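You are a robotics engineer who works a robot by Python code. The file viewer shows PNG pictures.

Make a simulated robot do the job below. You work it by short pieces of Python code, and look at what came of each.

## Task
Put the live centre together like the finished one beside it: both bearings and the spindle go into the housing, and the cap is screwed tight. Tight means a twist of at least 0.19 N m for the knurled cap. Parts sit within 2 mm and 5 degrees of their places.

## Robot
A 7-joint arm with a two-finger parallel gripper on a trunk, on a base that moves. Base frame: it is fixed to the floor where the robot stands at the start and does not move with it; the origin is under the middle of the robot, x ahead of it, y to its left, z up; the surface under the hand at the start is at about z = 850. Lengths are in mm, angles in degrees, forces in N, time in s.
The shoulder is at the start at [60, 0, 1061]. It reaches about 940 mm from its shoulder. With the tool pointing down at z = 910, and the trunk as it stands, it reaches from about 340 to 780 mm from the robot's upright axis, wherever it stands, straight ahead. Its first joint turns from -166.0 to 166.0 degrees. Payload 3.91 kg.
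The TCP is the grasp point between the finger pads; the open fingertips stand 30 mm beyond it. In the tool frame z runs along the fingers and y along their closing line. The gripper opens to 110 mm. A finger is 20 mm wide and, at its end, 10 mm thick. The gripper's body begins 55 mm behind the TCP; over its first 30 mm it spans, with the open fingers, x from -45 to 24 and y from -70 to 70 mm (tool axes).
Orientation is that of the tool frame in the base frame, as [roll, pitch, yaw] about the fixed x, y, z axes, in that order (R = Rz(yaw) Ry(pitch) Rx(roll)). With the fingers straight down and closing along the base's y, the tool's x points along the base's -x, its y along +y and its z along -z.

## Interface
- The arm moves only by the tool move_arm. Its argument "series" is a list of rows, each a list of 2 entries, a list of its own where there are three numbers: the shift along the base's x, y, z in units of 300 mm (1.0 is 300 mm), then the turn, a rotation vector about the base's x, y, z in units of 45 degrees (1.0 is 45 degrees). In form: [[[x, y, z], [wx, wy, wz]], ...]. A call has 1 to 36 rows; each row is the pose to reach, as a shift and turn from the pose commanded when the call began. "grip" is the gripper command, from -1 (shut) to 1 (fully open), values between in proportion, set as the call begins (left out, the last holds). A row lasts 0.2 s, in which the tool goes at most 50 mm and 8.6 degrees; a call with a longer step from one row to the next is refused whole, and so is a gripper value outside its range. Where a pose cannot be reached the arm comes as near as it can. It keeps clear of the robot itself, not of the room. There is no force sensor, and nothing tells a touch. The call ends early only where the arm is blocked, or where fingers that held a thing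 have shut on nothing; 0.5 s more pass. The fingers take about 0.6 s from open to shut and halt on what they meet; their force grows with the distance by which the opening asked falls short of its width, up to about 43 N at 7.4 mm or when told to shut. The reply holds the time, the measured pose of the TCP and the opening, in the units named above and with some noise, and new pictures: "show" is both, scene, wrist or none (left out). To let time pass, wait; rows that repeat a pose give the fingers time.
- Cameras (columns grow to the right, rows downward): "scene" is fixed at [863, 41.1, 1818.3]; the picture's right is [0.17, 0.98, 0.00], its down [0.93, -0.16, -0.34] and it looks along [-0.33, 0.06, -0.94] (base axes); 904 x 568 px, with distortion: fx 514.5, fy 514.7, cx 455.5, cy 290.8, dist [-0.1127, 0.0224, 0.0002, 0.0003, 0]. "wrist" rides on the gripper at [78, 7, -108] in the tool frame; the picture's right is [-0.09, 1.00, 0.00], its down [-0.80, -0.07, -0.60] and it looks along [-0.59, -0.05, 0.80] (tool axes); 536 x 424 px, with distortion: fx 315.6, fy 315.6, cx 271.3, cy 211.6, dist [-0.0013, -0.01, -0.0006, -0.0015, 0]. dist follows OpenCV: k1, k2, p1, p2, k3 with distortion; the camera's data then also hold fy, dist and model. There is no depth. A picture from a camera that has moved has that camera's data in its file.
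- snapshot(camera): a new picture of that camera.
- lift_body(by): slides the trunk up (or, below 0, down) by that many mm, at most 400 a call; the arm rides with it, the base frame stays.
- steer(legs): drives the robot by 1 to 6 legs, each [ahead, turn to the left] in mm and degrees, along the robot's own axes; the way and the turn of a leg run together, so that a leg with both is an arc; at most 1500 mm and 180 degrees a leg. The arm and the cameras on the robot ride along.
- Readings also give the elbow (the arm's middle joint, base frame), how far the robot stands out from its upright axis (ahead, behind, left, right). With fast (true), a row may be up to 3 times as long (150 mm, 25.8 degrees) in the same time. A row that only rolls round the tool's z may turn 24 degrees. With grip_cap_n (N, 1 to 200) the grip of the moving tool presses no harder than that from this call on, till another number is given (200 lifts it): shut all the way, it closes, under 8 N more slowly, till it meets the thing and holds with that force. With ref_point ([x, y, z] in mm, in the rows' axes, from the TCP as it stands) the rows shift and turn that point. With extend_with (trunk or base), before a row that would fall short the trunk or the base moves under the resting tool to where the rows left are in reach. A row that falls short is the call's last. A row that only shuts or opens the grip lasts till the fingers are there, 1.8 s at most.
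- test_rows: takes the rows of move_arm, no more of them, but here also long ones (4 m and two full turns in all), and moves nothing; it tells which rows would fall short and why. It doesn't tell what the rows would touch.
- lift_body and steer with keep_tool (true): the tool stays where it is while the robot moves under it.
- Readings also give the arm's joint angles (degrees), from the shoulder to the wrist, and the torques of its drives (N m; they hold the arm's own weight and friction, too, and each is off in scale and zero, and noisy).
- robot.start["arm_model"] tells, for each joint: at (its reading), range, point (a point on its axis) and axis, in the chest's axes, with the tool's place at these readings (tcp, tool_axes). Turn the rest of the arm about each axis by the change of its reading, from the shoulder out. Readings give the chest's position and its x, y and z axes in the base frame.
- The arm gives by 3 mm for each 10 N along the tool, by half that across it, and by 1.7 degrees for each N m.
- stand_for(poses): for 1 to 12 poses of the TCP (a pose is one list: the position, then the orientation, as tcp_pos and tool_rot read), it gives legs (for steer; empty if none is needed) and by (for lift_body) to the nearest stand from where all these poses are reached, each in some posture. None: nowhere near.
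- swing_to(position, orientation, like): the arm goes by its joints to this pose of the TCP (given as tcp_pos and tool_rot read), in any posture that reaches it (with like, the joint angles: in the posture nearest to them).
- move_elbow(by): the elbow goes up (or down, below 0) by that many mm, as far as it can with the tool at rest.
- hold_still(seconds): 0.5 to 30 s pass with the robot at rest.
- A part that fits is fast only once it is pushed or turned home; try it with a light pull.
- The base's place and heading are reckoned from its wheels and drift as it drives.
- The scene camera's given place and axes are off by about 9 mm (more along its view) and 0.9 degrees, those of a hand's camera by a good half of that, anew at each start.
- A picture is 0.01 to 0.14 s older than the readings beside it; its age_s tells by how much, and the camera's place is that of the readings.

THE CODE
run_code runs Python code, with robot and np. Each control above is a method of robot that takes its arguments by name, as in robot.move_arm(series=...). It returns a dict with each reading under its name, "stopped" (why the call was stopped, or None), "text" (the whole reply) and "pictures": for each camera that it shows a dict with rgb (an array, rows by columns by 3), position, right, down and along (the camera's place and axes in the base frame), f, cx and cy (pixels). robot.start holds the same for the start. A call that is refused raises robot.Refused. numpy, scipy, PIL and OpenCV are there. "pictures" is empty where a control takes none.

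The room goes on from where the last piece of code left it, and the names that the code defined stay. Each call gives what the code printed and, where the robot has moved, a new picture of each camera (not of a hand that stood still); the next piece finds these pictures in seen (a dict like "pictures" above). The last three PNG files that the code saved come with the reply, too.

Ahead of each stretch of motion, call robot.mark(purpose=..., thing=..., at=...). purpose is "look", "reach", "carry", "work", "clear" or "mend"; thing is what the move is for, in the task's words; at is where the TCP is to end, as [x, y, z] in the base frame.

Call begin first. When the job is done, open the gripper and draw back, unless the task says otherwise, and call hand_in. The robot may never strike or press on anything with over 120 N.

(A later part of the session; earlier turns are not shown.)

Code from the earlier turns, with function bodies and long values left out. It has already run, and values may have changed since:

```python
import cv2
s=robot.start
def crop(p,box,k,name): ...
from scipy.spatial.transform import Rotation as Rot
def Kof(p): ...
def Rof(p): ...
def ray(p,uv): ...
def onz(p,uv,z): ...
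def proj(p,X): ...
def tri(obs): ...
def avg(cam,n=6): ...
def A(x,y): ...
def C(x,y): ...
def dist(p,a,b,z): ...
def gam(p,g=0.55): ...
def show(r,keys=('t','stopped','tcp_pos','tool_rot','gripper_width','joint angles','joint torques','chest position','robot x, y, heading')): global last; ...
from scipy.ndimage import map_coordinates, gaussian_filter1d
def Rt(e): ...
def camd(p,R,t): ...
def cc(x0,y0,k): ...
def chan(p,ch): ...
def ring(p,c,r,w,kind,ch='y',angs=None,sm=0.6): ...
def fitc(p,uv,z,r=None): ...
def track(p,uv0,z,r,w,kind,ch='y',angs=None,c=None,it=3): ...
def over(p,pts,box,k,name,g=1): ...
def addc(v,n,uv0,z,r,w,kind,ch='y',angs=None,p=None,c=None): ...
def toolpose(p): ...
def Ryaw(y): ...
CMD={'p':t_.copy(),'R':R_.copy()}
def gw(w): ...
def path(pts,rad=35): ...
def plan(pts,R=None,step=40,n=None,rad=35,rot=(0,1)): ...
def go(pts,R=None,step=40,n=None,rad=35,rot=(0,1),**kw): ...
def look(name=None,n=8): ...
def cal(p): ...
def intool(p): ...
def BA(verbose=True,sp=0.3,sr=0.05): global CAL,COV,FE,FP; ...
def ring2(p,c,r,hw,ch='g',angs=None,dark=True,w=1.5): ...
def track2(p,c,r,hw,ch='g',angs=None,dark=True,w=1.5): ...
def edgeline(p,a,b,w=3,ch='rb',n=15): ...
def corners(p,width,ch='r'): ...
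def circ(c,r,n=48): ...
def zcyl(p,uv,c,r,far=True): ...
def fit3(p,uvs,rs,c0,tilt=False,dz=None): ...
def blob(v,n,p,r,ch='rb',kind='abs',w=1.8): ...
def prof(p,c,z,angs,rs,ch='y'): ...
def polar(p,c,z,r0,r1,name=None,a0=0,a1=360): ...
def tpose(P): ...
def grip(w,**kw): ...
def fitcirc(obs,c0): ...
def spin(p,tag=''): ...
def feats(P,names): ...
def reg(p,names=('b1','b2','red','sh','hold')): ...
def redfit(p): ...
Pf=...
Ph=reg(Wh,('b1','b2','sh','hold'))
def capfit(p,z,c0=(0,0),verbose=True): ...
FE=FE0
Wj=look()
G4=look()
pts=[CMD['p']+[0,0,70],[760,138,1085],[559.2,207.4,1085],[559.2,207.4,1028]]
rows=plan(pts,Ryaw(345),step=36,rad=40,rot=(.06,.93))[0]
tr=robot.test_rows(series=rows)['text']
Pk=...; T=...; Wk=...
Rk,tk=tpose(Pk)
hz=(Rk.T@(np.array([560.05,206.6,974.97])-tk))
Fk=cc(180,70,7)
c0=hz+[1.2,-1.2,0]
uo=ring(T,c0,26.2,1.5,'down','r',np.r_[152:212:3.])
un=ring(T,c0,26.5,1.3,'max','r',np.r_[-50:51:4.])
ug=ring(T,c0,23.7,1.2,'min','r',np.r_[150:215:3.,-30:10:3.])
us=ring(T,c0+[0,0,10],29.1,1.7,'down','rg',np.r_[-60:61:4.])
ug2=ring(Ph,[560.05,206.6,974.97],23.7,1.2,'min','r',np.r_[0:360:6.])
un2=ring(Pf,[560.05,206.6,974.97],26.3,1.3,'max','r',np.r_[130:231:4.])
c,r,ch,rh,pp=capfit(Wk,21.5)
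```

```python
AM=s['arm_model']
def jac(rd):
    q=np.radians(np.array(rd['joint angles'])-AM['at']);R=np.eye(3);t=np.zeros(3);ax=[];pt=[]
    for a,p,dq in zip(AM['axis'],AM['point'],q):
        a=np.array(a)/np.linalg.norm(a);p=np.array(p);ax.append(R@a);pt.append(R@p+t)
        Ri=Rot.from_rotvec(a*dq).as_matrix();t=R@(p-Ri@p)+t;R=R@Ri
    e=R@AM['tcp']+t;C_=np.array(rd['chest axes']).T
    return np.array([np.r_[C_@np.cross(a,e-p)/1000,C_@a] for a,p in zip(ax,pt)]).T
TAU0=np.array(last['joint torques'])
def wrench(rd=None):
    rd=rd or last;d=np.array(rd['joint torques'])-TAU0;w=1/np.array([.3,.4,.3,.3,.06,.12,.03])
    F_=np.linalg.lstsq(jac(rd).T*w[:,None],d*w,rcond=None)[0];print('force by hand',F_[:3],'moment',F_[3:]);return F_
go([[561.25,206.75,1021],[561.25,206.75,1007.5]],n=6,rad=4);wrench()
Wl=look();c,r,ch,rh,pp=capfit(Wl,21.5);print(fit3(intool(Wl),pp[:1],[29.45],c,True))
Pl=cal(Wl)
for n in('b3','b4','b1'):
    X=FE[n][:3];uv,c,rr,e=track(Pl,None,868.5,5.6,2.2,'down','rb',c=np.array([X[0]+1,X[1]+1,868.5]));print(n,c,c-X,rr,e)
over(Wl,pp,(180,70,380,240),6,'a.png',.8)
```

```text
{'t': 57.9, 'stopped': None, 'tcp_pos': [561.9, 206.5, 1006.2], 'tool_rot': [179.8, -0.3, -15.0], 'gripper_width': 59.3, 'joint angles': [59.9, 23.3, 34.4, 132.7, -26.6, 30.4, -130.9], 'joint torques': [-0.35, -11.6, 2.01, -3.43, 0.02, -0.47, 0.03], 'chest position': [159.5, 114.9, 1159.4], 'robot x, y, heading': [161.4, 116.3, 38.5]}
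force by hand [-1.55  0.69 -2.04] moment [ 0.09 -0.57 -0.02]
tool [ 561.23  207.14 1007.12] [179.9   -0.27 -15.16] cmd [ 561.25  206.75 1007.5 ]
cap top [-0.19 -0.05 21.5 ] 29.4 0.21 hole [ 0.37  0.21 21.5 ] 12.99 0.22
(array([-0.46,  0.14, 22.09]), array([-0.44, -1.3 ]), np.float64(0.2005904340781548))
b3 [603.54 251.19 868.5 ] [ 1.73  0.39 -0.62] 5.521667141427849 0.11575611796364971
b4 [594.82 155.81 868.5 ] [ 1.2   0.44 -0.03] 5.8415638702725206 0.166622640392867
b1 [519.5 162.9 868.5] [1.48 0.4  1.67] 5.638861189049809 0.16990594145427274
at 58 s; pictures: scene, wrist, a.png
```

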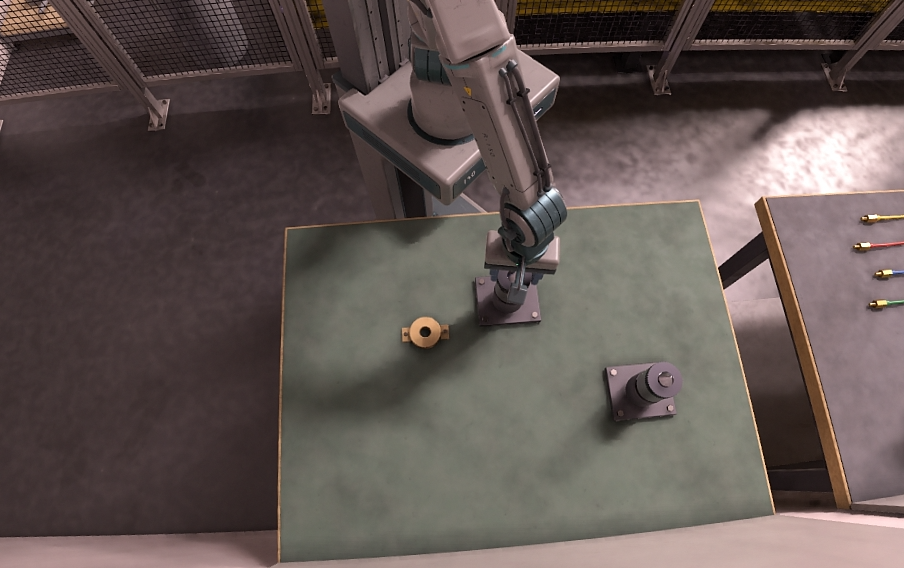

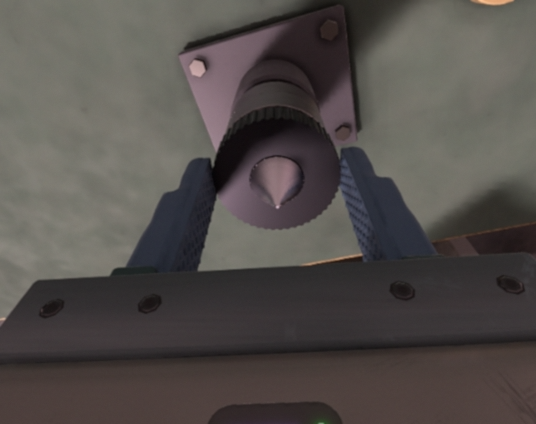

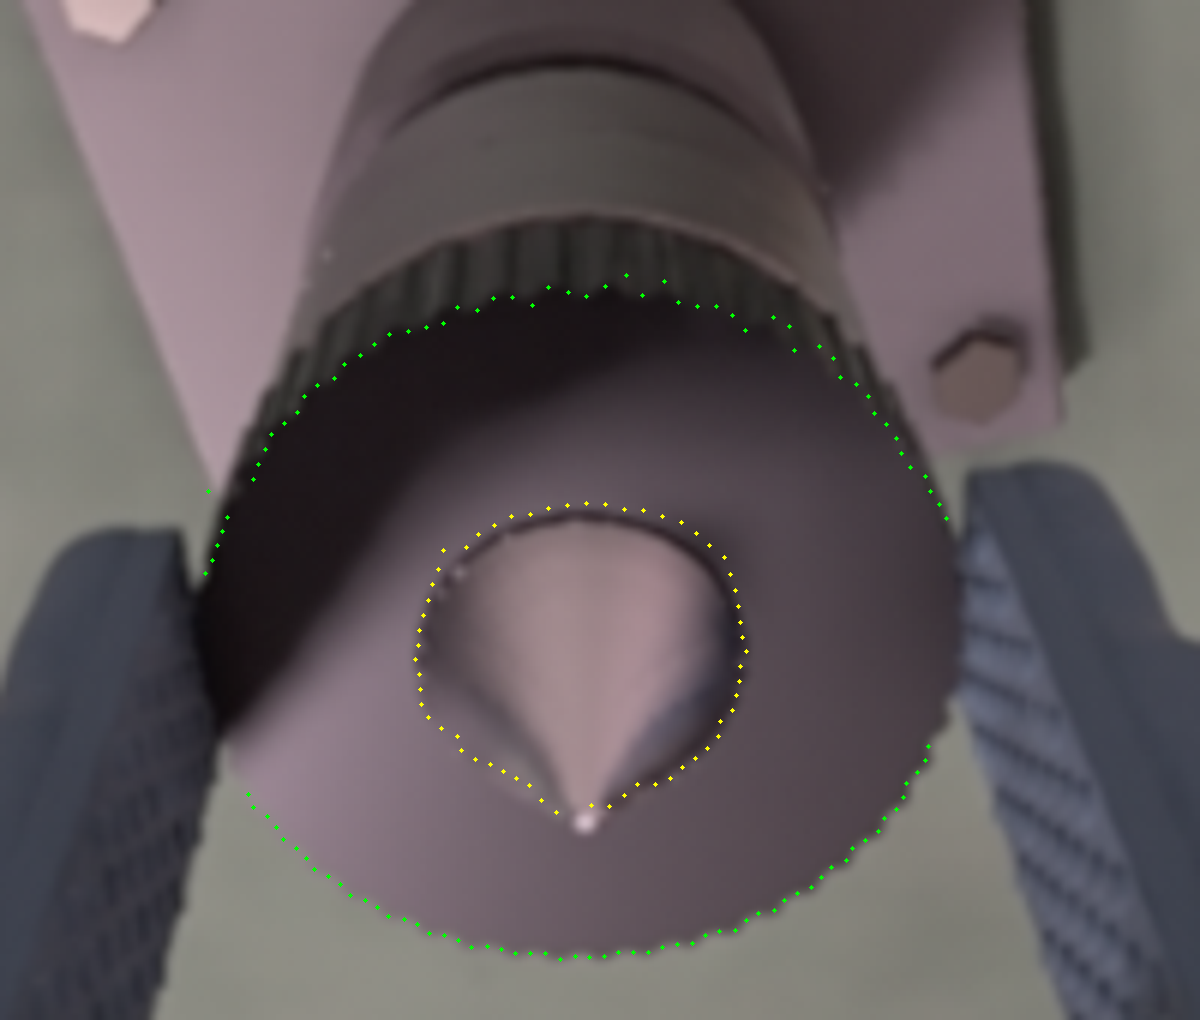

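```python
def tipz(p):
    """tool-frame z of the spindle's point (bright dot), taking it as on the cap's axis"""
    T=intool(p);I=cv2.GaussianBlur(chan(p,'y'),(0,0),.8)-cv2.GaussianBlur(chan(p,'y'),(0,0),3)
    sub=cv2.resize(I[200:222,270:286],None,fx=10,fy=10,interpolation=cv2.INTER_CUBIC);j,i=np.unravel_index(sub.argmax(),sub.shape)
    uv=(270+(i+.5)/10-.5,200+(j+.5)/10-.5);d=ray(T,uv)[0];t=(-.25-T['position'][0])/d[0];X=T['position']+t*d
    print('tip px',np.round(uv,1),'tool',X,'tip above cap top',round(21.5-X[2],2));return X
tipz(Wl)
robot.mark(purpose="work",thing="knurled cap: set on the thread and screw tight",at=[560.1,206.6,1001])
go([[561.35,206.7,1002.5]],n=3);wrench()
Wm=look();c,r,ch,rh,pp=capfit(Wm,21.5);tipz(Wm)
over(Wm,[],(180,70,380,240),5,'a.png',.8)
```

```text
tip px [277.2 206.4] tool [-0.25  0.08  0.21] tip above cap top 21.29
{'t': 58.7, 'stopped': None, 'tcp_pos': [561.8, 206.5, 1006.1], 'tool_rot': [179.8, -0.4, -15.0], 'gripper_width': 59.2, 'joint angles': [59.7, 23.4, 34.3, 132.6, -26.8, 30.3, -130.8], 'joint torques': [-0.74, -7.44, 0.61, -1.32, -0.07, -0.4, -0.01], 'chest position': [157.1, 114.9, 1160.0], 'robot x, y, heading': [161.3, 116.3, 38.5]}
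force by hand [  0.34   1.06 -15.86] moment [-0.15 -0.2   0.02]
tool [ 561.23  207.17 1007.07] [179.9   -0.38 -15.15] cmd [ 561.35  206.7  1002.5 ]
cap top [-0.19 -0.08 21.5 ] 29.42 0.2 hole [ 0.41  0.24 21.5 ] 12.93 0.25
tip px [277.  206.4] tool [-0.25  0.04  0.22] tip above cap top 21.28
at 59 s; pictures: scene, wrist, a.png
```

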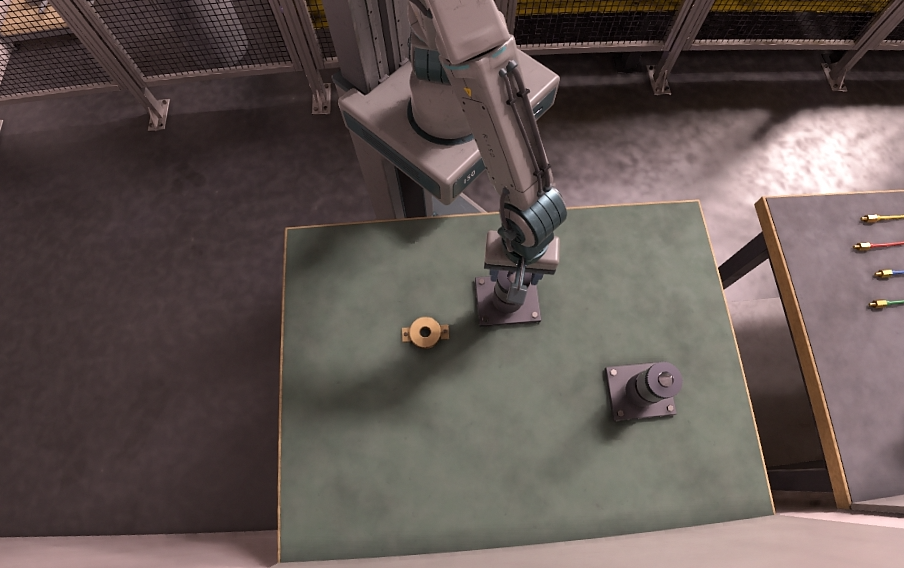

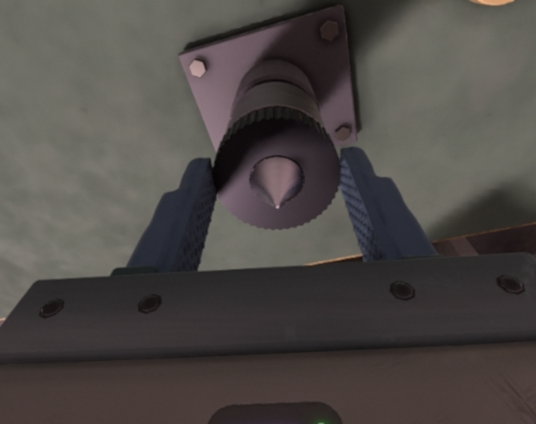

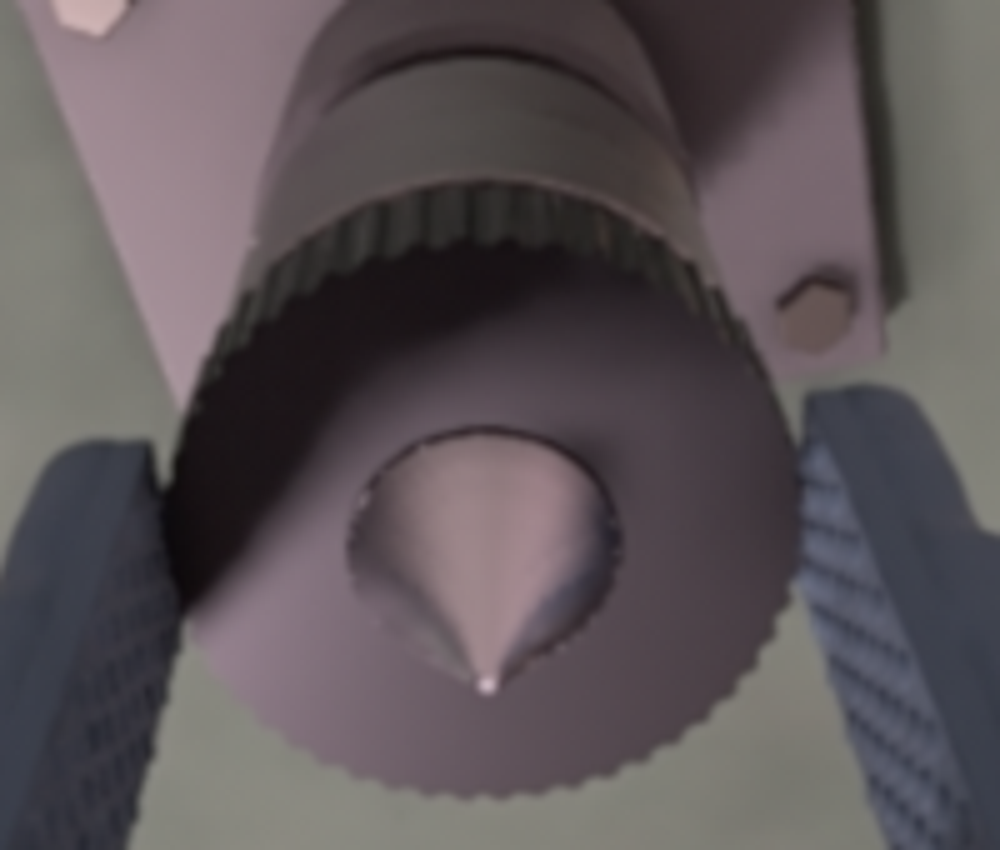

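```python
ECC=np.array([-1.2,0,0]);YAW=345.
CEN=CMD['p']+CMD['R']@ECC;print(CEN)
def screw(deg,z0,z1,rate=8.4,**kw):
    global YAW
    n=int(np.ceil(abs(deg)/rate));rows=[]
    for i in range(1,n+1):
        a=-deg*i/n;R=Ryaw(YAW+a);p=CEN-R@ECC;p[2]=z0+(z1-z0)*i/n
        rows.append([list(map(float,(p-CMD['p'])/300)),[0,0,a/45]])
    r=robot.move_arm(series=rows,**kw);CMD['p']=p;CMD['R']=R;YAW-=deg;show(r)
    if r['stopped']: print(r['text'])
    print('yaw cmd',YAW,'lag',round((r['tool_rot'][2]-YAW+180)%360-180,2));wrench();return r
screw(200,1004.3,1002.3,grip_cap_n=18)
Wn=look();c,r,ch,rh,pp=capfit(Wn,21.5);tipz(Wn)
over(Wn,[],(180,70,380,240),5,'a.png',.8)
```

```text
[ 560.19  207.01 1002.5 ]
{'t': 63.9, 'stopped': None, 'tcp_pos': [560.5, 207.5, 1003.9], 'tool_rot': [-179.9, 0.2, 145.5], 'gripper_width': 59.4, 'joint angles': [14.3, 20.8, -16.9, 133.0, 12.5, 27.6, 31.5], 'joint torques': [-0.22, -9.78, -1.12, -1.79, 0.12, -0.26, 0.01], 'chest position': [157.5, 115.1, 1159.8], 'robot x, y, heading': [161.4, 116.4, 38.5]}
yaw cmd 145.0 lag 0.5
force by hand [-2.66 -4.45 -6.91] moment [ 1.06 -0.69 -0.01]
tool [ 559.78  206.69 1004.09] [-179.98    0.14  145.45] cmd [ 559.21  207.7  1002.3 ]
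cap top [-0.86 -0.04 21.5 ] 29.69 0.18 hole [ 0.29  0.22 21.5 ] 12.94 0.3
tip px [277.4 209.4] tool [-0.25  0.14 -1.84] tip above cap top 23.34
at 64 s; pictures: scene, wrist, a.png
```

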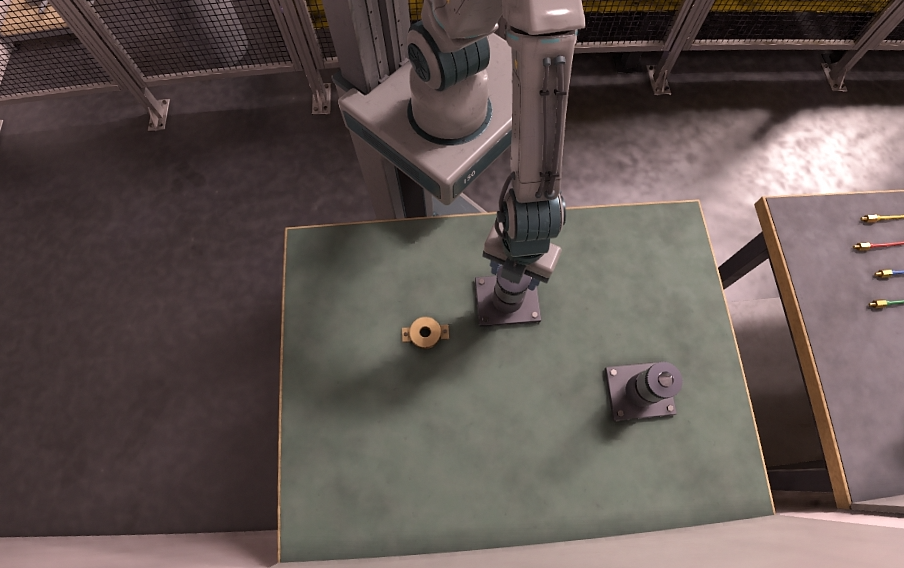

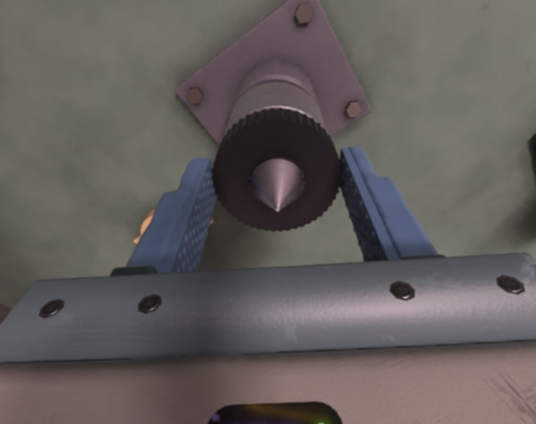

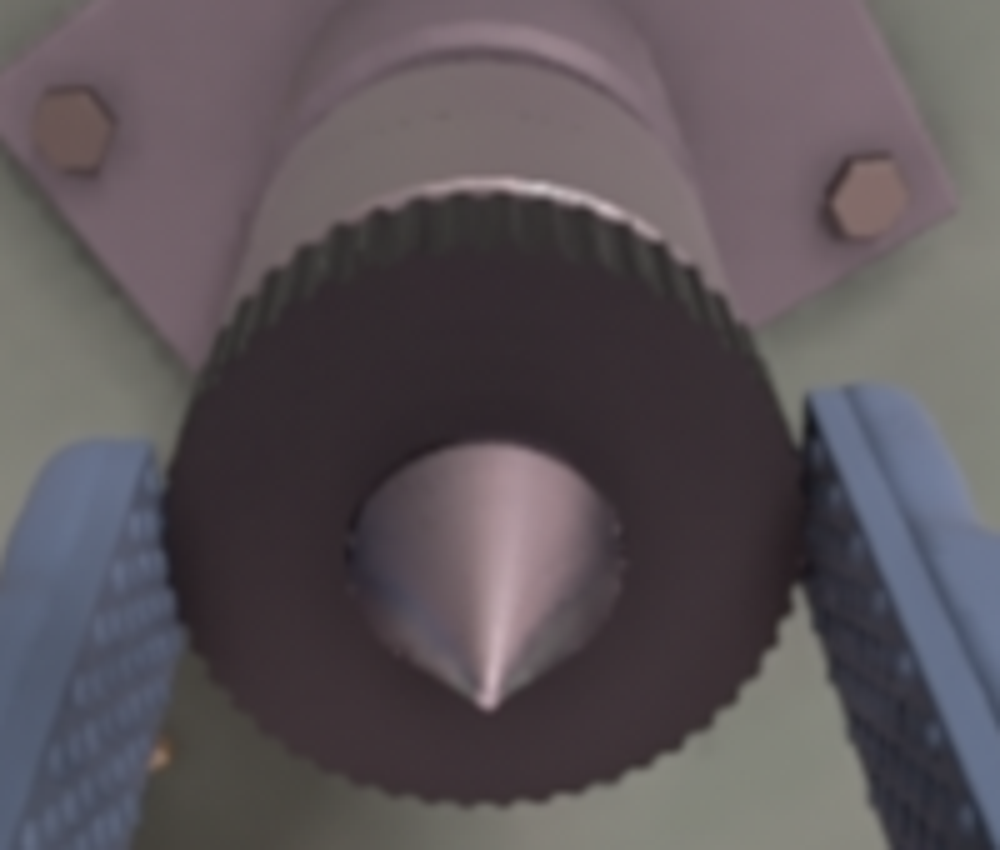

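```python
for d in(150,165):
    print(d,robot.test_rows(series=[[[0,0,0],[0,0,-d*i/20/45]] for i in range(1,21)])['text'])
screw(142,1002.4,1001.2)
Wo=look();c,r,ch,rh,pp=capfit(Wo,21.5);tipz(Wo)
over(Wo,[],(180,70,380,240),5,'a.png',.8)
```

```text
150 every row is in reach
165 every row is in reach
{'t': 67.6, 'stopped': None, 'tcp_pos': [561.4, 207.1, 1003.9], 'tool_rot': [-179.8, -0.3, 3.0], 'gripper_width': 59.2, 'joint angles': [-15.2, 30.3, -52.5, 132.8, 43.9, 35.5, 144.2], 'joint torques': [0.36, -9.68, -3.39, -1.5, -0.07, -0.29, -0.05], 'chest position': [157.5, 115.4, 1159.8], 'robot x, y, heading': [161.4, 116.4, 38.5]}
yaw cmd 3.0 lag 0.0
force by hand [-5.7  -8.24 -0.91] moment [ 1.32 -1.36  0.04]
tool [ 562.28  207.25 1002.91] [-179.78   -0.45    3.09] cmd [ 561.39  207.07 1001.2 ]
cap top [-1.3  -0.12 21.5 ] 29.91 0.16 hole [ 0.22 -0.09 21.5 ] 13.11 0.26
tip px [277.4 209.2] tool [-0.25  0.18 -1.78] tip above cap top 23.28
at 68 s; pictures: scene, wrist, a.png
```

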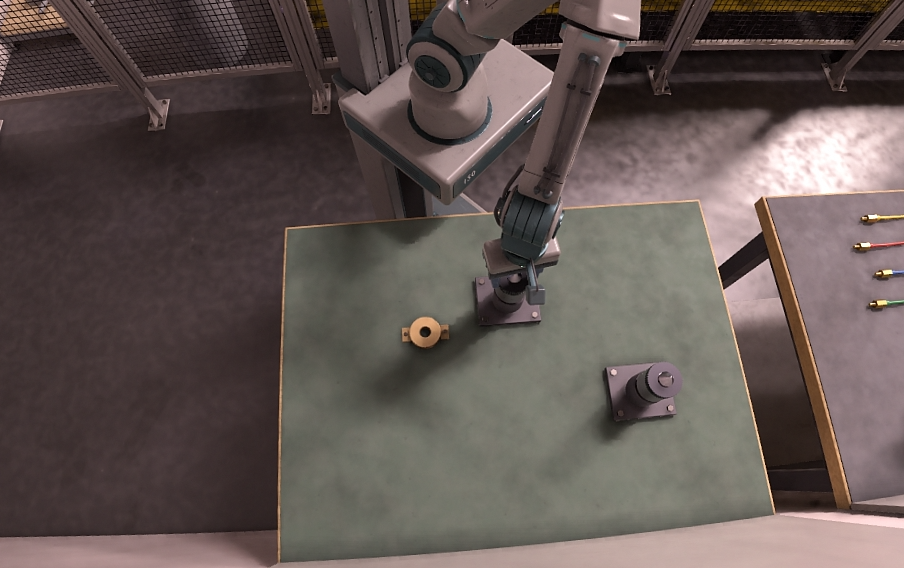

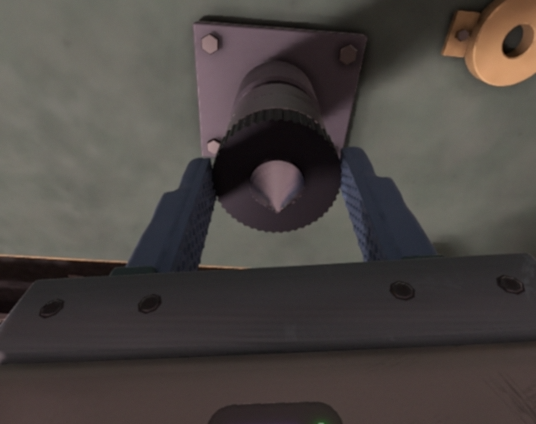

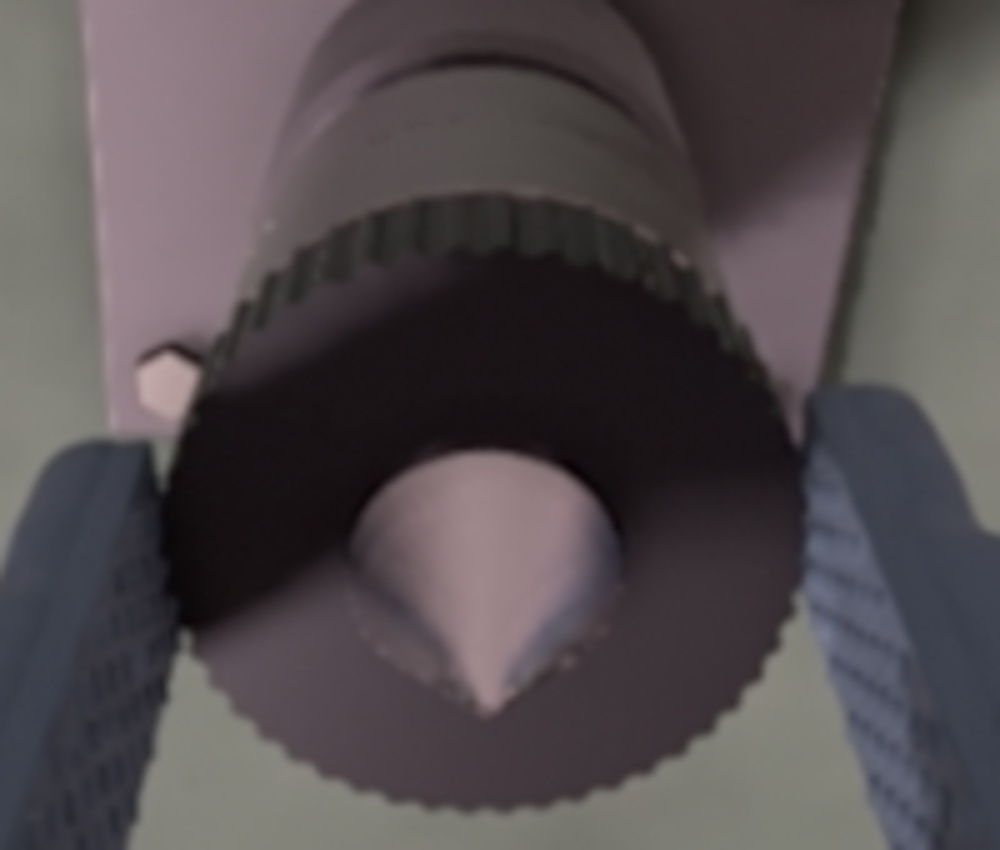

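```python
def rewind(to,z):
    global YAW,ECC
    p=np.array([CEN[0],CEN[1],z]);sh=list(map(float,(p-CMD['p'])/300));deg=to-YAW
    up=[0,0,sh[2]]
    r=robot.move_arm(series=[[up,[0,0,0]]],grip=gw(70));CMD['p']=CMD['p']+np.array(up)*300;show(r)
    if r['gripper_width']<63: r=grip(70)
    sh[2]=0.;n=int(np.ceil((deg-16)/23.5));A_=[8]+[8+(deg-16)*i/n for i in range(1,n+1)]+[deg]
    r=robot.move_arm(series=[[sh,[0,0,a/45]] for a in A_]);YAW=to;CMD['p']=p;CMD['R']=Ryaw(to);ECC=np.zeros(3);show(r)
    if r['stopped']: print(r['text'])
rewind(347,1003.8)
TAU0=np.array(last['joint torques'])
Wp=look();c,r,ch,rh,pp=capfit(Wp,19.5);print(fit3(intool(Wp),pp[:1],[29.42],c),fit3(intool(Wp),pp[:1],[29.42],c,True));tipz(Wp)
over(Wp,[],(180,70,380,240),5,'a.png',.8)
```

```text
{'t': 68.3, 'stopped': None, 'tcp_pos': [561.6, 206.6, 1003.4], 'tool_rot': [-179.9, -0.2, 3.1], 'gripper_width': 70.1, 'joint angles': [-15.3, 30.4, -52.6, 132.8, 43.7, 35.8, 144.4], 'joint torques': [0.04, -11.98, -3.64, -3.31, 0.05, -0.06, -0.02], 'chest position': [158.9, 115.6, 1159.3], 'robot x, y, heading': [161.3, 116.3, 38.5]}
{'t': 71.9, 'stopped': None, 'tcp_pos': [561.0, 206.9, 1001.4], 'tool_rot': [179.9, 0.1, -12.6], 'gripper_width': 70.1, 'joint angles': [58.5, 23.6, 32.8, 132.9, -26.2, 29.6, -133.7], 'joint torques': [0.2, -12.34, 1.82, -3.61, -0.05, 0.0, 0.05], 'chest position': [158.6, 115.5, 1159.4], 'robot x, y, heading': [161.3, 116.4, 38.5]}
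tool [ 560.18  207.47 1002.47] [179.9   -0.02 -12.68] cmd [ 560.19  207.01 1003.8 ]
cap top [ 0.34 -0.45 19.5 ] 29.57 0.22 hole [ 0.81  0.01 19.5 ] 13.07 0.3
(array([ 0.72, -0.42, 18.85]), array([], dtype=float64), np.float64(0.21831225913414976)) (array([ 0.52, -0.4 , 19.33]), array([-0.57, -0.35]), np.float64(0.2115121232275179))
tip px [276.2 210.6] tool [-0.25 -0.32 -2.7 ] tip above cap top 24.2
at 72 s; pictures: scene, wrist, a.png
```

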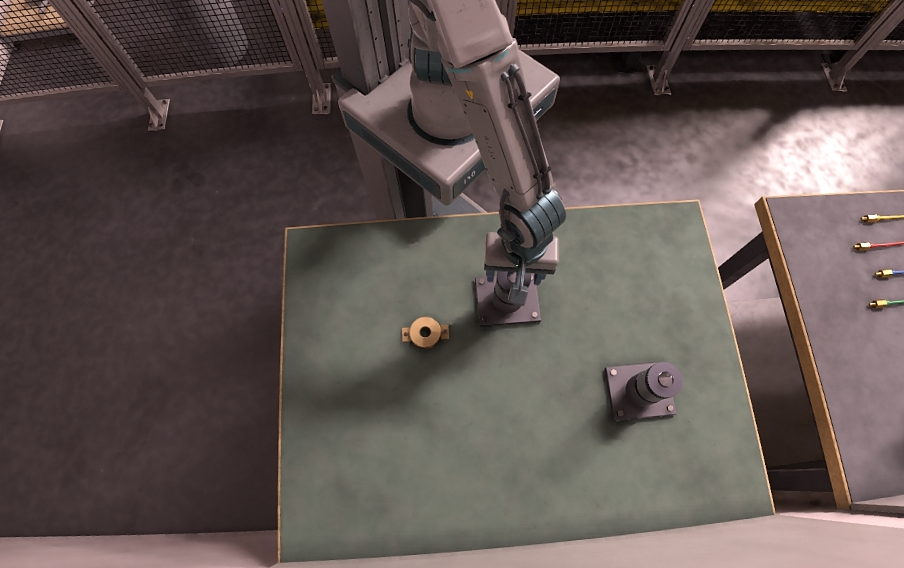

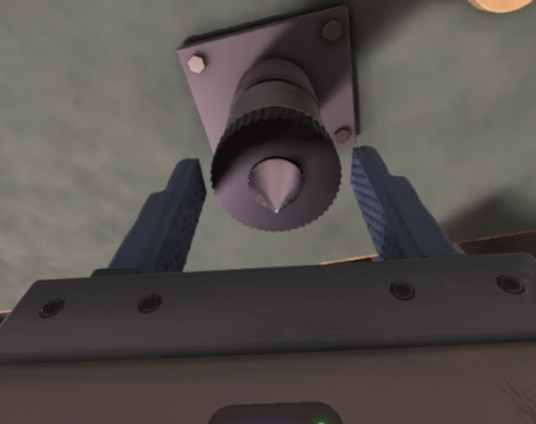

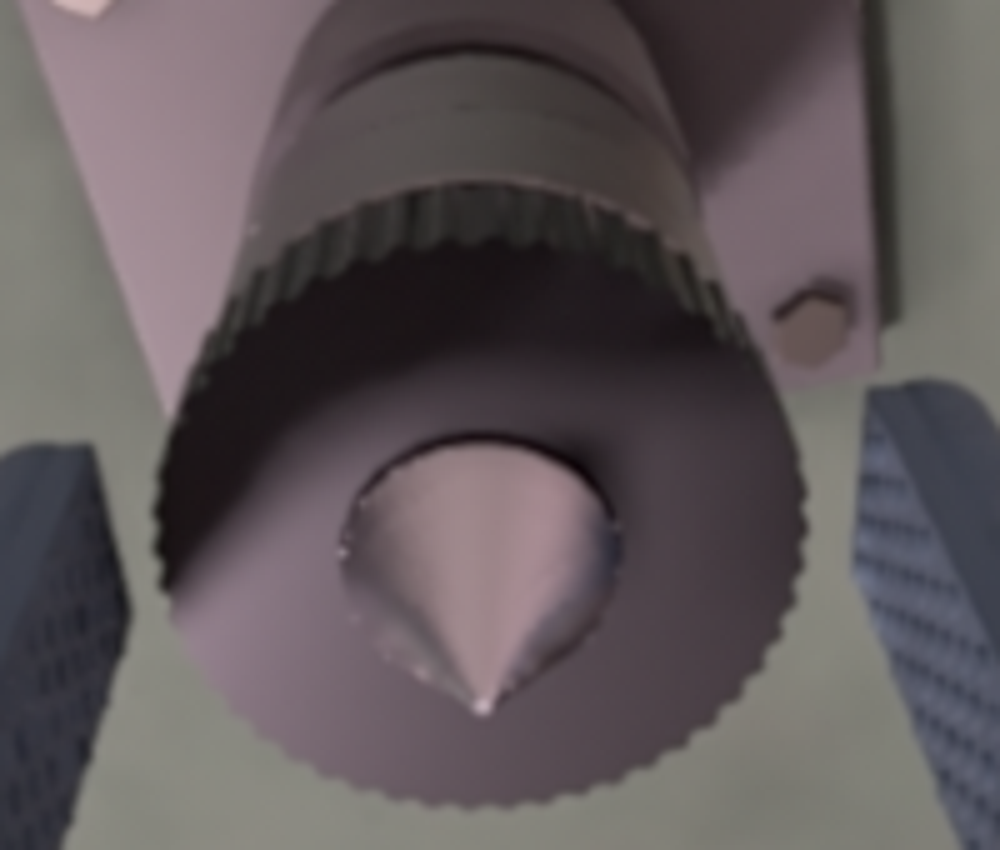

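```python
def roll(deg,dz,rate=16,**kw):
    global YAW
    sh=[0.,0.,dz/300];n=max(1,int(np.ceil((deg-8)/rate)));A_=[8]+[8+(deg-8)*i/n for i in range(1,n+1)] if deg>8 else [deg]
    r=robot.move_arm(series=[[sh,[0,0,-a/45]] for a in A_],**kw);YAW-=deg;CMD['p']=CMD['p']+[0,0,dz];CMD['R']=Ryaw(YAW);show(r,('t','stopped','tcp_pos','tool_rot','gripper_width','joint angles','joint torques'))
    if r['stopped']: print(r['text'])
    print('yaw cmd',YAW,'lag',round((r['tool_rot'][2]-YAW+180)%360-180,2),'tau7',r['joint torques'][6]);return r
def caph(p):
    c,r,ch,rh,pp=capfit(p,19.,verbose=False);c=fit3(intool(p),pp[:1],[29.42],c)[0];R,t=toolpose(p);print('cap in tool',c,'top z',round((t+R@c)[2],2),round(p['rd']['tcp_pos'][2]-c[2],2));return c
grip(0,grip_cap_n=12)
SH=[]
for d in(96,96,76,76):
    r=roll(d,-1.6*d/360);p=look(n=4);SH.append(p);caph(p)
    if r['stopped'] or abs(r['joint torques'][6])>.14: break
if len(SH)>1: crop(gam(SH[1],.7),(416,90,536,230),8,'b.png')
over(SH[-1],[],(180,70,380,240),5,'a.png',.8)
```

```text
{'t': 73.0, 'stopped': None, 'tcp_pos': [561.2, 207.3, 1001.2], 'tool_rot': [180.0, 0.0, -12.9], 'gripper_width': 59.3, 'joint angles': [58.4, 23.6, 32.7, 132.9, -26.2, 29.5, -133.5], 'joint torques': [0.2, -12.48, 1.46, -3.37, 0.0, -0.02, -0.04], 'chest position': [158.7, 115.5, 1159.4], 'robot x, y, heading': [161.4, 116.4, 38.5]}
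{'t': 74.9, 'stopped': None, 'tcp_pos': [561.7, 206.9, 1001.4], 'tool_rot': [179.9, 0.1, -109.0], 'gripper_width': 59.3, 'joint angles': [37.3, 20.6, 8.6, 132.9, -6.4, 26.8, -56.3], 'joint torques': [-0.1, -13.85, 0.59, -4.45, -0.07, 0.02, -0.09]}
yaw cmd 251 lag 0.0 tau7 -0.09
tool [ 560.63  206.14 1002.64] [ 179.91    0.04 -109.03] cmd [ 560.19  207.01 1003.37]
cap in tool [ 1.24  0.04 17.92] top z 984.72 983.48
{'t': 76.8, 'stopped': None, 'tcp_pos': [561.7, 206.9, 1001.1], 'tool_rot': [180.0, 0.0, 154.7], 'gripper_width': 59.3, 'joint angles': [15.7, 21.2, -15.8, 132.9, 12.6, 27.3, 22.0], 'joint torques': [0.41, -13.15, -2.22, -2.44, -0.12, 0.37, 0.01]}
yaw cmd 155 lag -0.3 tau7 0.01
tool [ 560.54  207.33 1001.56] [179.88  -0.17 154.58] cmd [ 560.19  207.01 1002.95]
cap in tool [ 1.14  0.02 18.14] top z 983.42 982.96
{'t': 78.5, 'stopped': None, 'tcp_pos': [561.5, 207.8, 1000.7], 'tool_rot': [-179.9, 0.0, 79.0], 'gripper_width': 59.3, 'joint angles': [0.1, 24.1, -33.7, 132.9, 27.6, 29.5, 83.5], 'joint torques': [0.04, -12.79, -2.47, -3.27, -0.06, -0.22, 0.05]}
yaw cmd 79 lag 0.0 tau7 0.05
tool [ 559.73  207.25 1001.46] [179.95  -0.17  78.96] cmd [ 560.19  207.01 1002.61]
cap in tool [ 1.2   0.2  18.34] top z 983.12 982.36
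{'t': 80.5, 'stopped': None, 'tcp_pos': [561.5, 207.7, 1000.6], 'tool_rot': [-179.6, 0.1, 3.1], 'gripper_width': 59.3, 'joint angles': [-15.1, 30.6, -52.3, 133.0, 44.4, 35.6, 143.7], 'joint torques': [-0.84, -14.49, -4.64, -4.39, 0.0, 0.06, -0.06]}
yaw cmd 3 lag 0.1 tau7 -0.06
tool [ 560.99  207.29 1001.34] [-179.79   -0.14    3.1 ] cmd [ 560.19  207.01 1002.27]
cap in tool [ 0.95 -0.13 18.61] top z 982.73 981.99
at 81 s; pictures: scene, wrist, b.png, a.png
```

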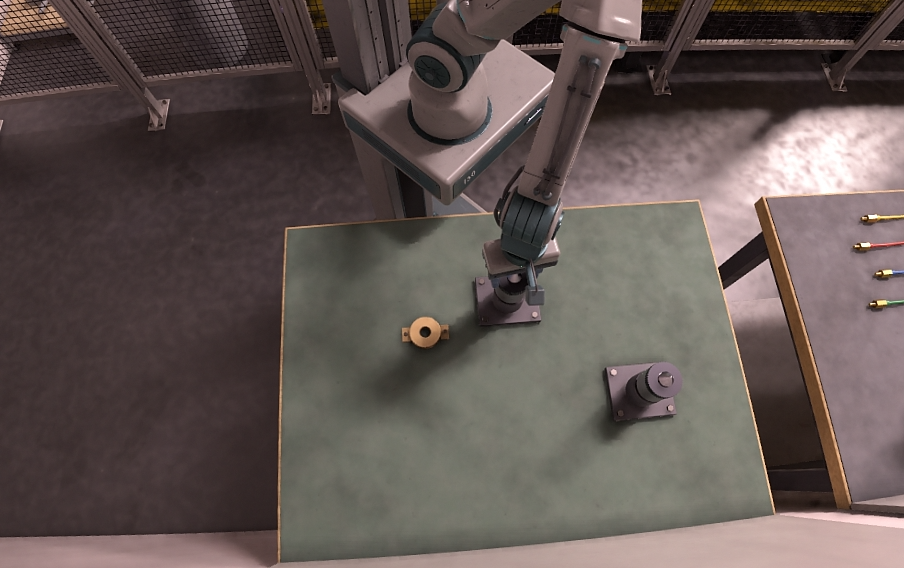

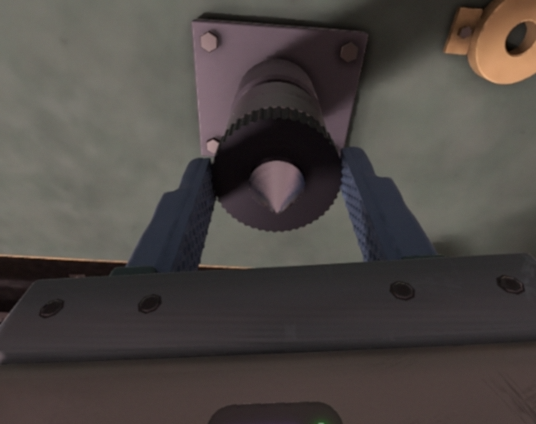

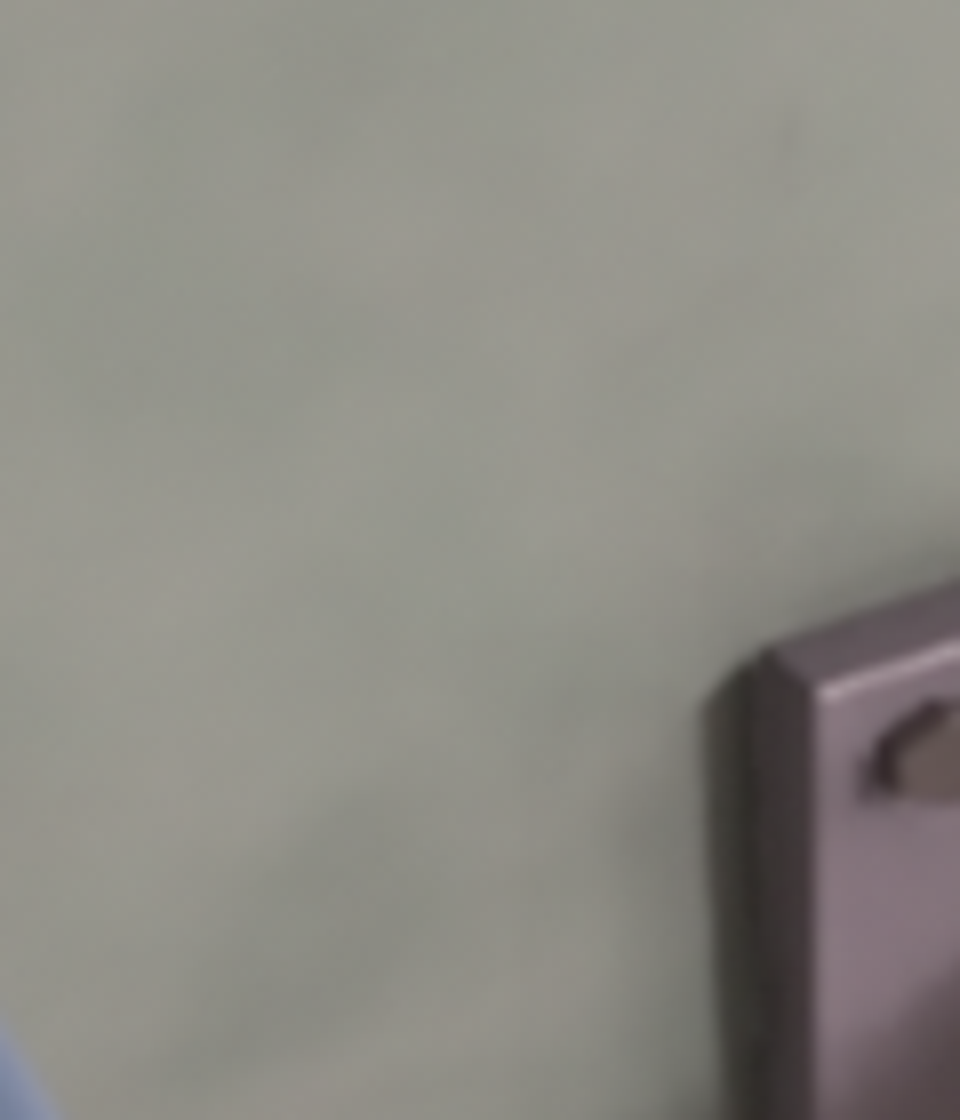

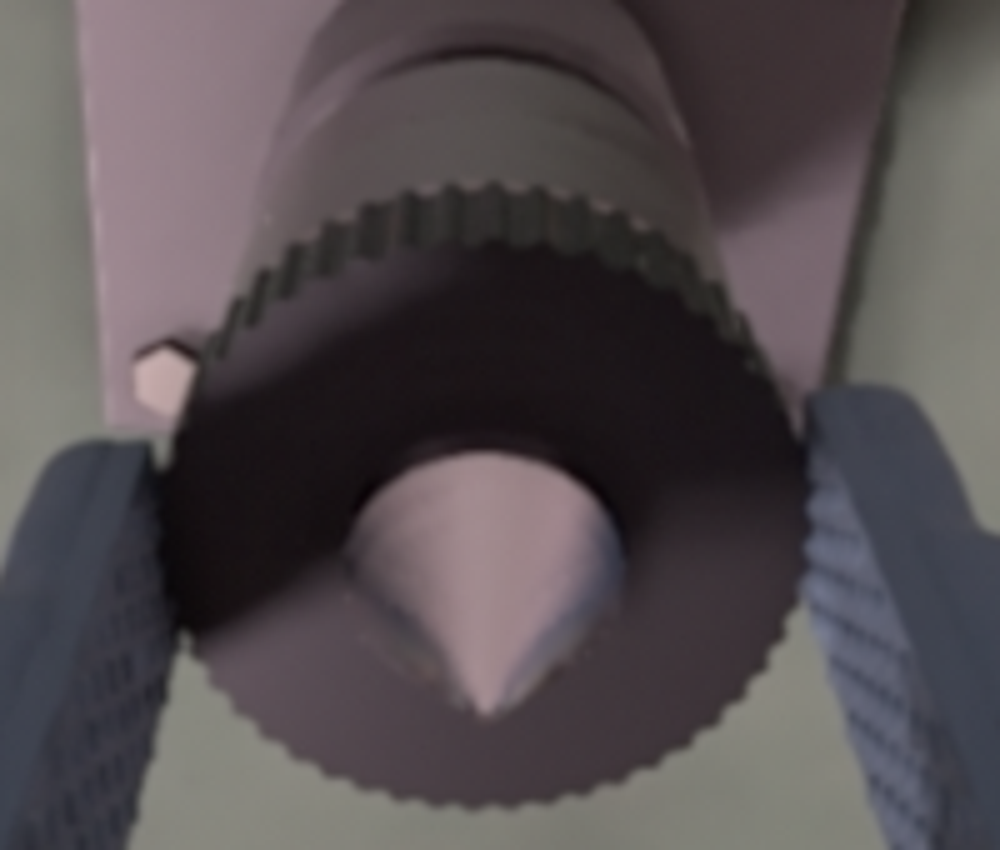

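```python
def knurl(p,N=None):
    T=intool(p);c,r,ch,rh,pp=capfit(p,19.,verbose=False);c=fit3(T,pp[:1],[29.42],c)[0]
    an=np.arange(135,225,.25);v=prof(T,c,c[2],an,np.linspace(28.8,30.2,8),'g').mean(1);v=(v-gaussian_filter1d(v,20))*np.hanning(len(v))
    Ns=np.arange(30,80);a=np.array([(v*np.exp(-1j*n*np.radians(an-180))).sum() for n in Ns]);n=N or Ns[np.abs(a).argmax()]
    ph=-np.degrees(np.angle(a[n-30]))/n;print('teeth',n,'phase deg',round(ph,2),'amp',round(abs(a[n-30])),'centre',c);return ph
for p in(G4,Wk,Wm,Wn,Wo,Wp,*SH): knurl(p)
```

```text
teeth 48 phase deg -3.32 amp 1000 centre [-0.05  0.06 21.26]
teeth 48 phase deg -3.44 amp 743 centre [-0.4  -0.02 21.53]
teeth 48 phase deg -3.48 amp 757 centre [-0.17 -0.09 21.43]
teeth 48 phase deg -3.64 amp 921 centre [-0.16 -0.01 20.32]
teeth 48 phase deg 3.56 amp 885 centre [ 0.   -0.02 19.32]
teeth 48 phase deg 2.35 amp 753 centre [ 0.77 -0.41 18.79]
teeth 48 phase deg 2.67 amp 767 centre [ 1.24  0.04 17.92]
teeth 48 phase deg 2.5 amp 1084 centre [ 1.14  0.02 18.14]
teeth 48 phase deg 2.82 amp 1122 centre [ 1.2   0.2  18.34]
teeth 48 phase deg 2.14 amp 955 centre [ 0.95 -0.13 18.61]
at 81 s; pictures: none, as the robot has not moved
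```

```python
rewind(347,1002.8)
p=look(n=4);caph(p);knurl(p,48)
grip(0,grip_cap_n=12)
SH2=[]
for d in(72,72,72,64,64):
    r=roll(d,-1.5*d/360);p=look(n=4);SH2.append(p);caph(p);ph=knurl(p,48)
    if len(SH2)==1: ph0=ph
    if r['stopped'] or abs(r['joint torques'][6])>.14 or abs((ph-ph0+3.75)%7.5-3.75)>1.5: break
over(SH2[-1],[],(180,70,380,240),5,'a.png',.8)
```

```text
{'t': 81.9, 'stopped': None, 'tcp_pos': [560.3, 207.0, 1001.1], 'tool_rot': [-179.6, 0.1, 3.2], 'gripper_width': 70.3, 'joint angles': [-15.2, 30.5, -52.5, 133.1, 44.2, 35.7, 143.7], 'joint torques': [0.11, -12.07, -3.49, -3.0, 0.09, -0.13, -0.05], 'chest position': [158.7, 115.5, 1159.8], 'robot x, y, heading': [161.4, 116.4, 38.5]}
{'t': 85.5, 'stopped': None, 'tcp_pos': [561.2, 207.5, 1000.2], 'tool_rot': [-179.9, 0.2, -13.0], 'gripper_width': 70.3, 'joint angles': [58.7, 23.8, 33.0, 132.9, -26.2, 29.4, -133.5], 'joint torques': [0.18, -12.29, 1.95, -3.4, -0.02, -0.15, 0.01], 'chest position': [158.6, 115.2, 1159.8], 'robot x, y, heading': [161.3, 116.4, 38.5]}
tool [ 559.75  206.65 1002.76] [-179.9     0.11  -12.95] cmd [ 560.19  207.01 1002.8 ]
cap in tool [ 0.89 -0.   19.7 ] top z 983.06 980.5
teeth 48 phase deg 1.22 amp 781 centre [ 0.89 -0.   19.7 ]
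{'t': 86.6, 'stopped': None, 'tcp_pos': [561.3, 207.5, 1000.0], 'tool_rot': [-179.9, 0.2, -12.9], 'gripper_width': 59.5, 'joint angles': [58.7, 23.9, 33.0, 132.9, -26.2, 29.4, -133.6], 'joint torques': [0.23, -12.69, 1.83, -3.36, 0.04, -0.14, -0.05], 'chest position': [158.7, 115.5, 1159.8], 'robot x, y, heading': [161.3, 116.4, 38.5]}
{'t': 88.5, 'stopped': None, 'tcp_pos': [561.4, 207.7, 999.7], 'tool_rot': [-179.9, 0.1, -85.1], 'gripper_width': 59.5, 'joint angles': [42.5, 21.1, 14.5, 133.1, -11.4, 26.7, -75.3], 'joint torques': [-0.08, -14.13, 0.79, -4.02, -0.04, -0.15, -0.07]}
yaw cmd 275 lag -0.1 tau7 -0.07
tool [ 560.74  207.68 1001.07] [-179.79    0.03  -85.2 ] cmd [ 560.19  207.01 1002.5 ]
cap in tool [ 1.41  0.19 18.53] top z 982.53 981.17
teeth 48 phase deg 1.55 amp 183 centre [ 1.41  0.19 18.53]
{'t': 90.0, 'stopped': None, 'tcp_pos': [560.7, 208.3, 1001.0], 'tool_rot': [-179.9, 0.3, -157.1], 'gripper_width': 59.5, 'joint angles': [26.1, 20.5, -3.9, 133.1, 2.9, 26.1, -16.8], 'joint torques': [-0.09, -14.14, 0.3, -2.88, 0.22, 0.47, -0.03]}
yaw cmd 203 lag -0.1 tau7 -0.03
tool [ 560.04  206.47 1001.48] [-179.9     0.2  -157.18] cmd [ 560.19  207.01 1002.2 ]
cap in tool [ 1.18  0.08 19.37] top z 982.11 981.63
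teeth 48 phase deg 1.39 amp 1108 centre [ 1.18  0.08 19.37]
{'t': 91.3, 'stopped': None, 'tcp_pos': [560.7, 208.2, 1000.7], 'tool_rot': [-179.9, 0.3, 130.7], 'gripper_width': 59.5, 'joint angles': [9.7, 22.0, -22.2, 133.0, 17.2, 27.4, 41.8], 'joint torques': [-0.38, -13.42, -0.94, -2.77, 0.22, 0.57, 0.04]}
yaw cmd 131 lag -0.3 tau7 0.04
tool [ 561.41  206.91 1001.38] [-179.99    0.2   130.68] cmd [ 560.19  207.01 1001.9 ]
cap in tool [ 1.02  0.1  19.54] top z 981.83 981.16
teeth 48 phase deg 1.43 amp 422 centre [ 1.02  0.1  19.54]
{'t': 92.8, 'stopped': None, 'tcp_pos': [560.6, 208.1, 1000.5], 'tool_rot': [-179.9, 0.0, 66.8], 'gripper_width': 59.5, 'joint angles': [-2.2, 24.8, -36.2, 132.9, 29.6, 30.0, 94.0], 'joint torques': [-0.75, -13.3, -2.22, -4.22, 0.12, 0.16, -0.01]}
yaw cmd 67 lag -0.2 tau7 -0.01
tool [ 561.32  205.82 1000.12] [-179.94   -0.06   66.67] cmd [ 560.19  207.01 1001.63]
cap in tool [ 1.05  0.09 19.78] top z 980.34 980.72
teeth 48 phase deg 1.18 amp 1171 centre [ 1.05  0.09 19.78]
{'t': 94.1, 'stopped': None, 'tcp_pos': [561.0, 207.7, 1000.4], 'tool_rot': [-179.9, 0.3, 2.9], 'gripper_width': 59.3, 'joint angles': [-14.7, 30.7, -51.8, 132.8, 43.9, 35.5, 144.5], 'joint torques': [-0.63, -12.94, -3.81, -4.21, 0.1, -0.17, 0.0]}
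yaw cmd 3 lag -0.1 tau7 0.0
tool [561.48 206.54 999.86] [-179.88    0.04    2.77] cmd [ 560.19  207.01 1001.37]
cap in tool [ 0.96 -0.14 19.61] top z 980.26 980.79
teeth 48 phase deg 0.62 amp 1039 centre [ 0.96 -0.14 19.61]
at 94 s; pictures: scene, wrist, a.png
```

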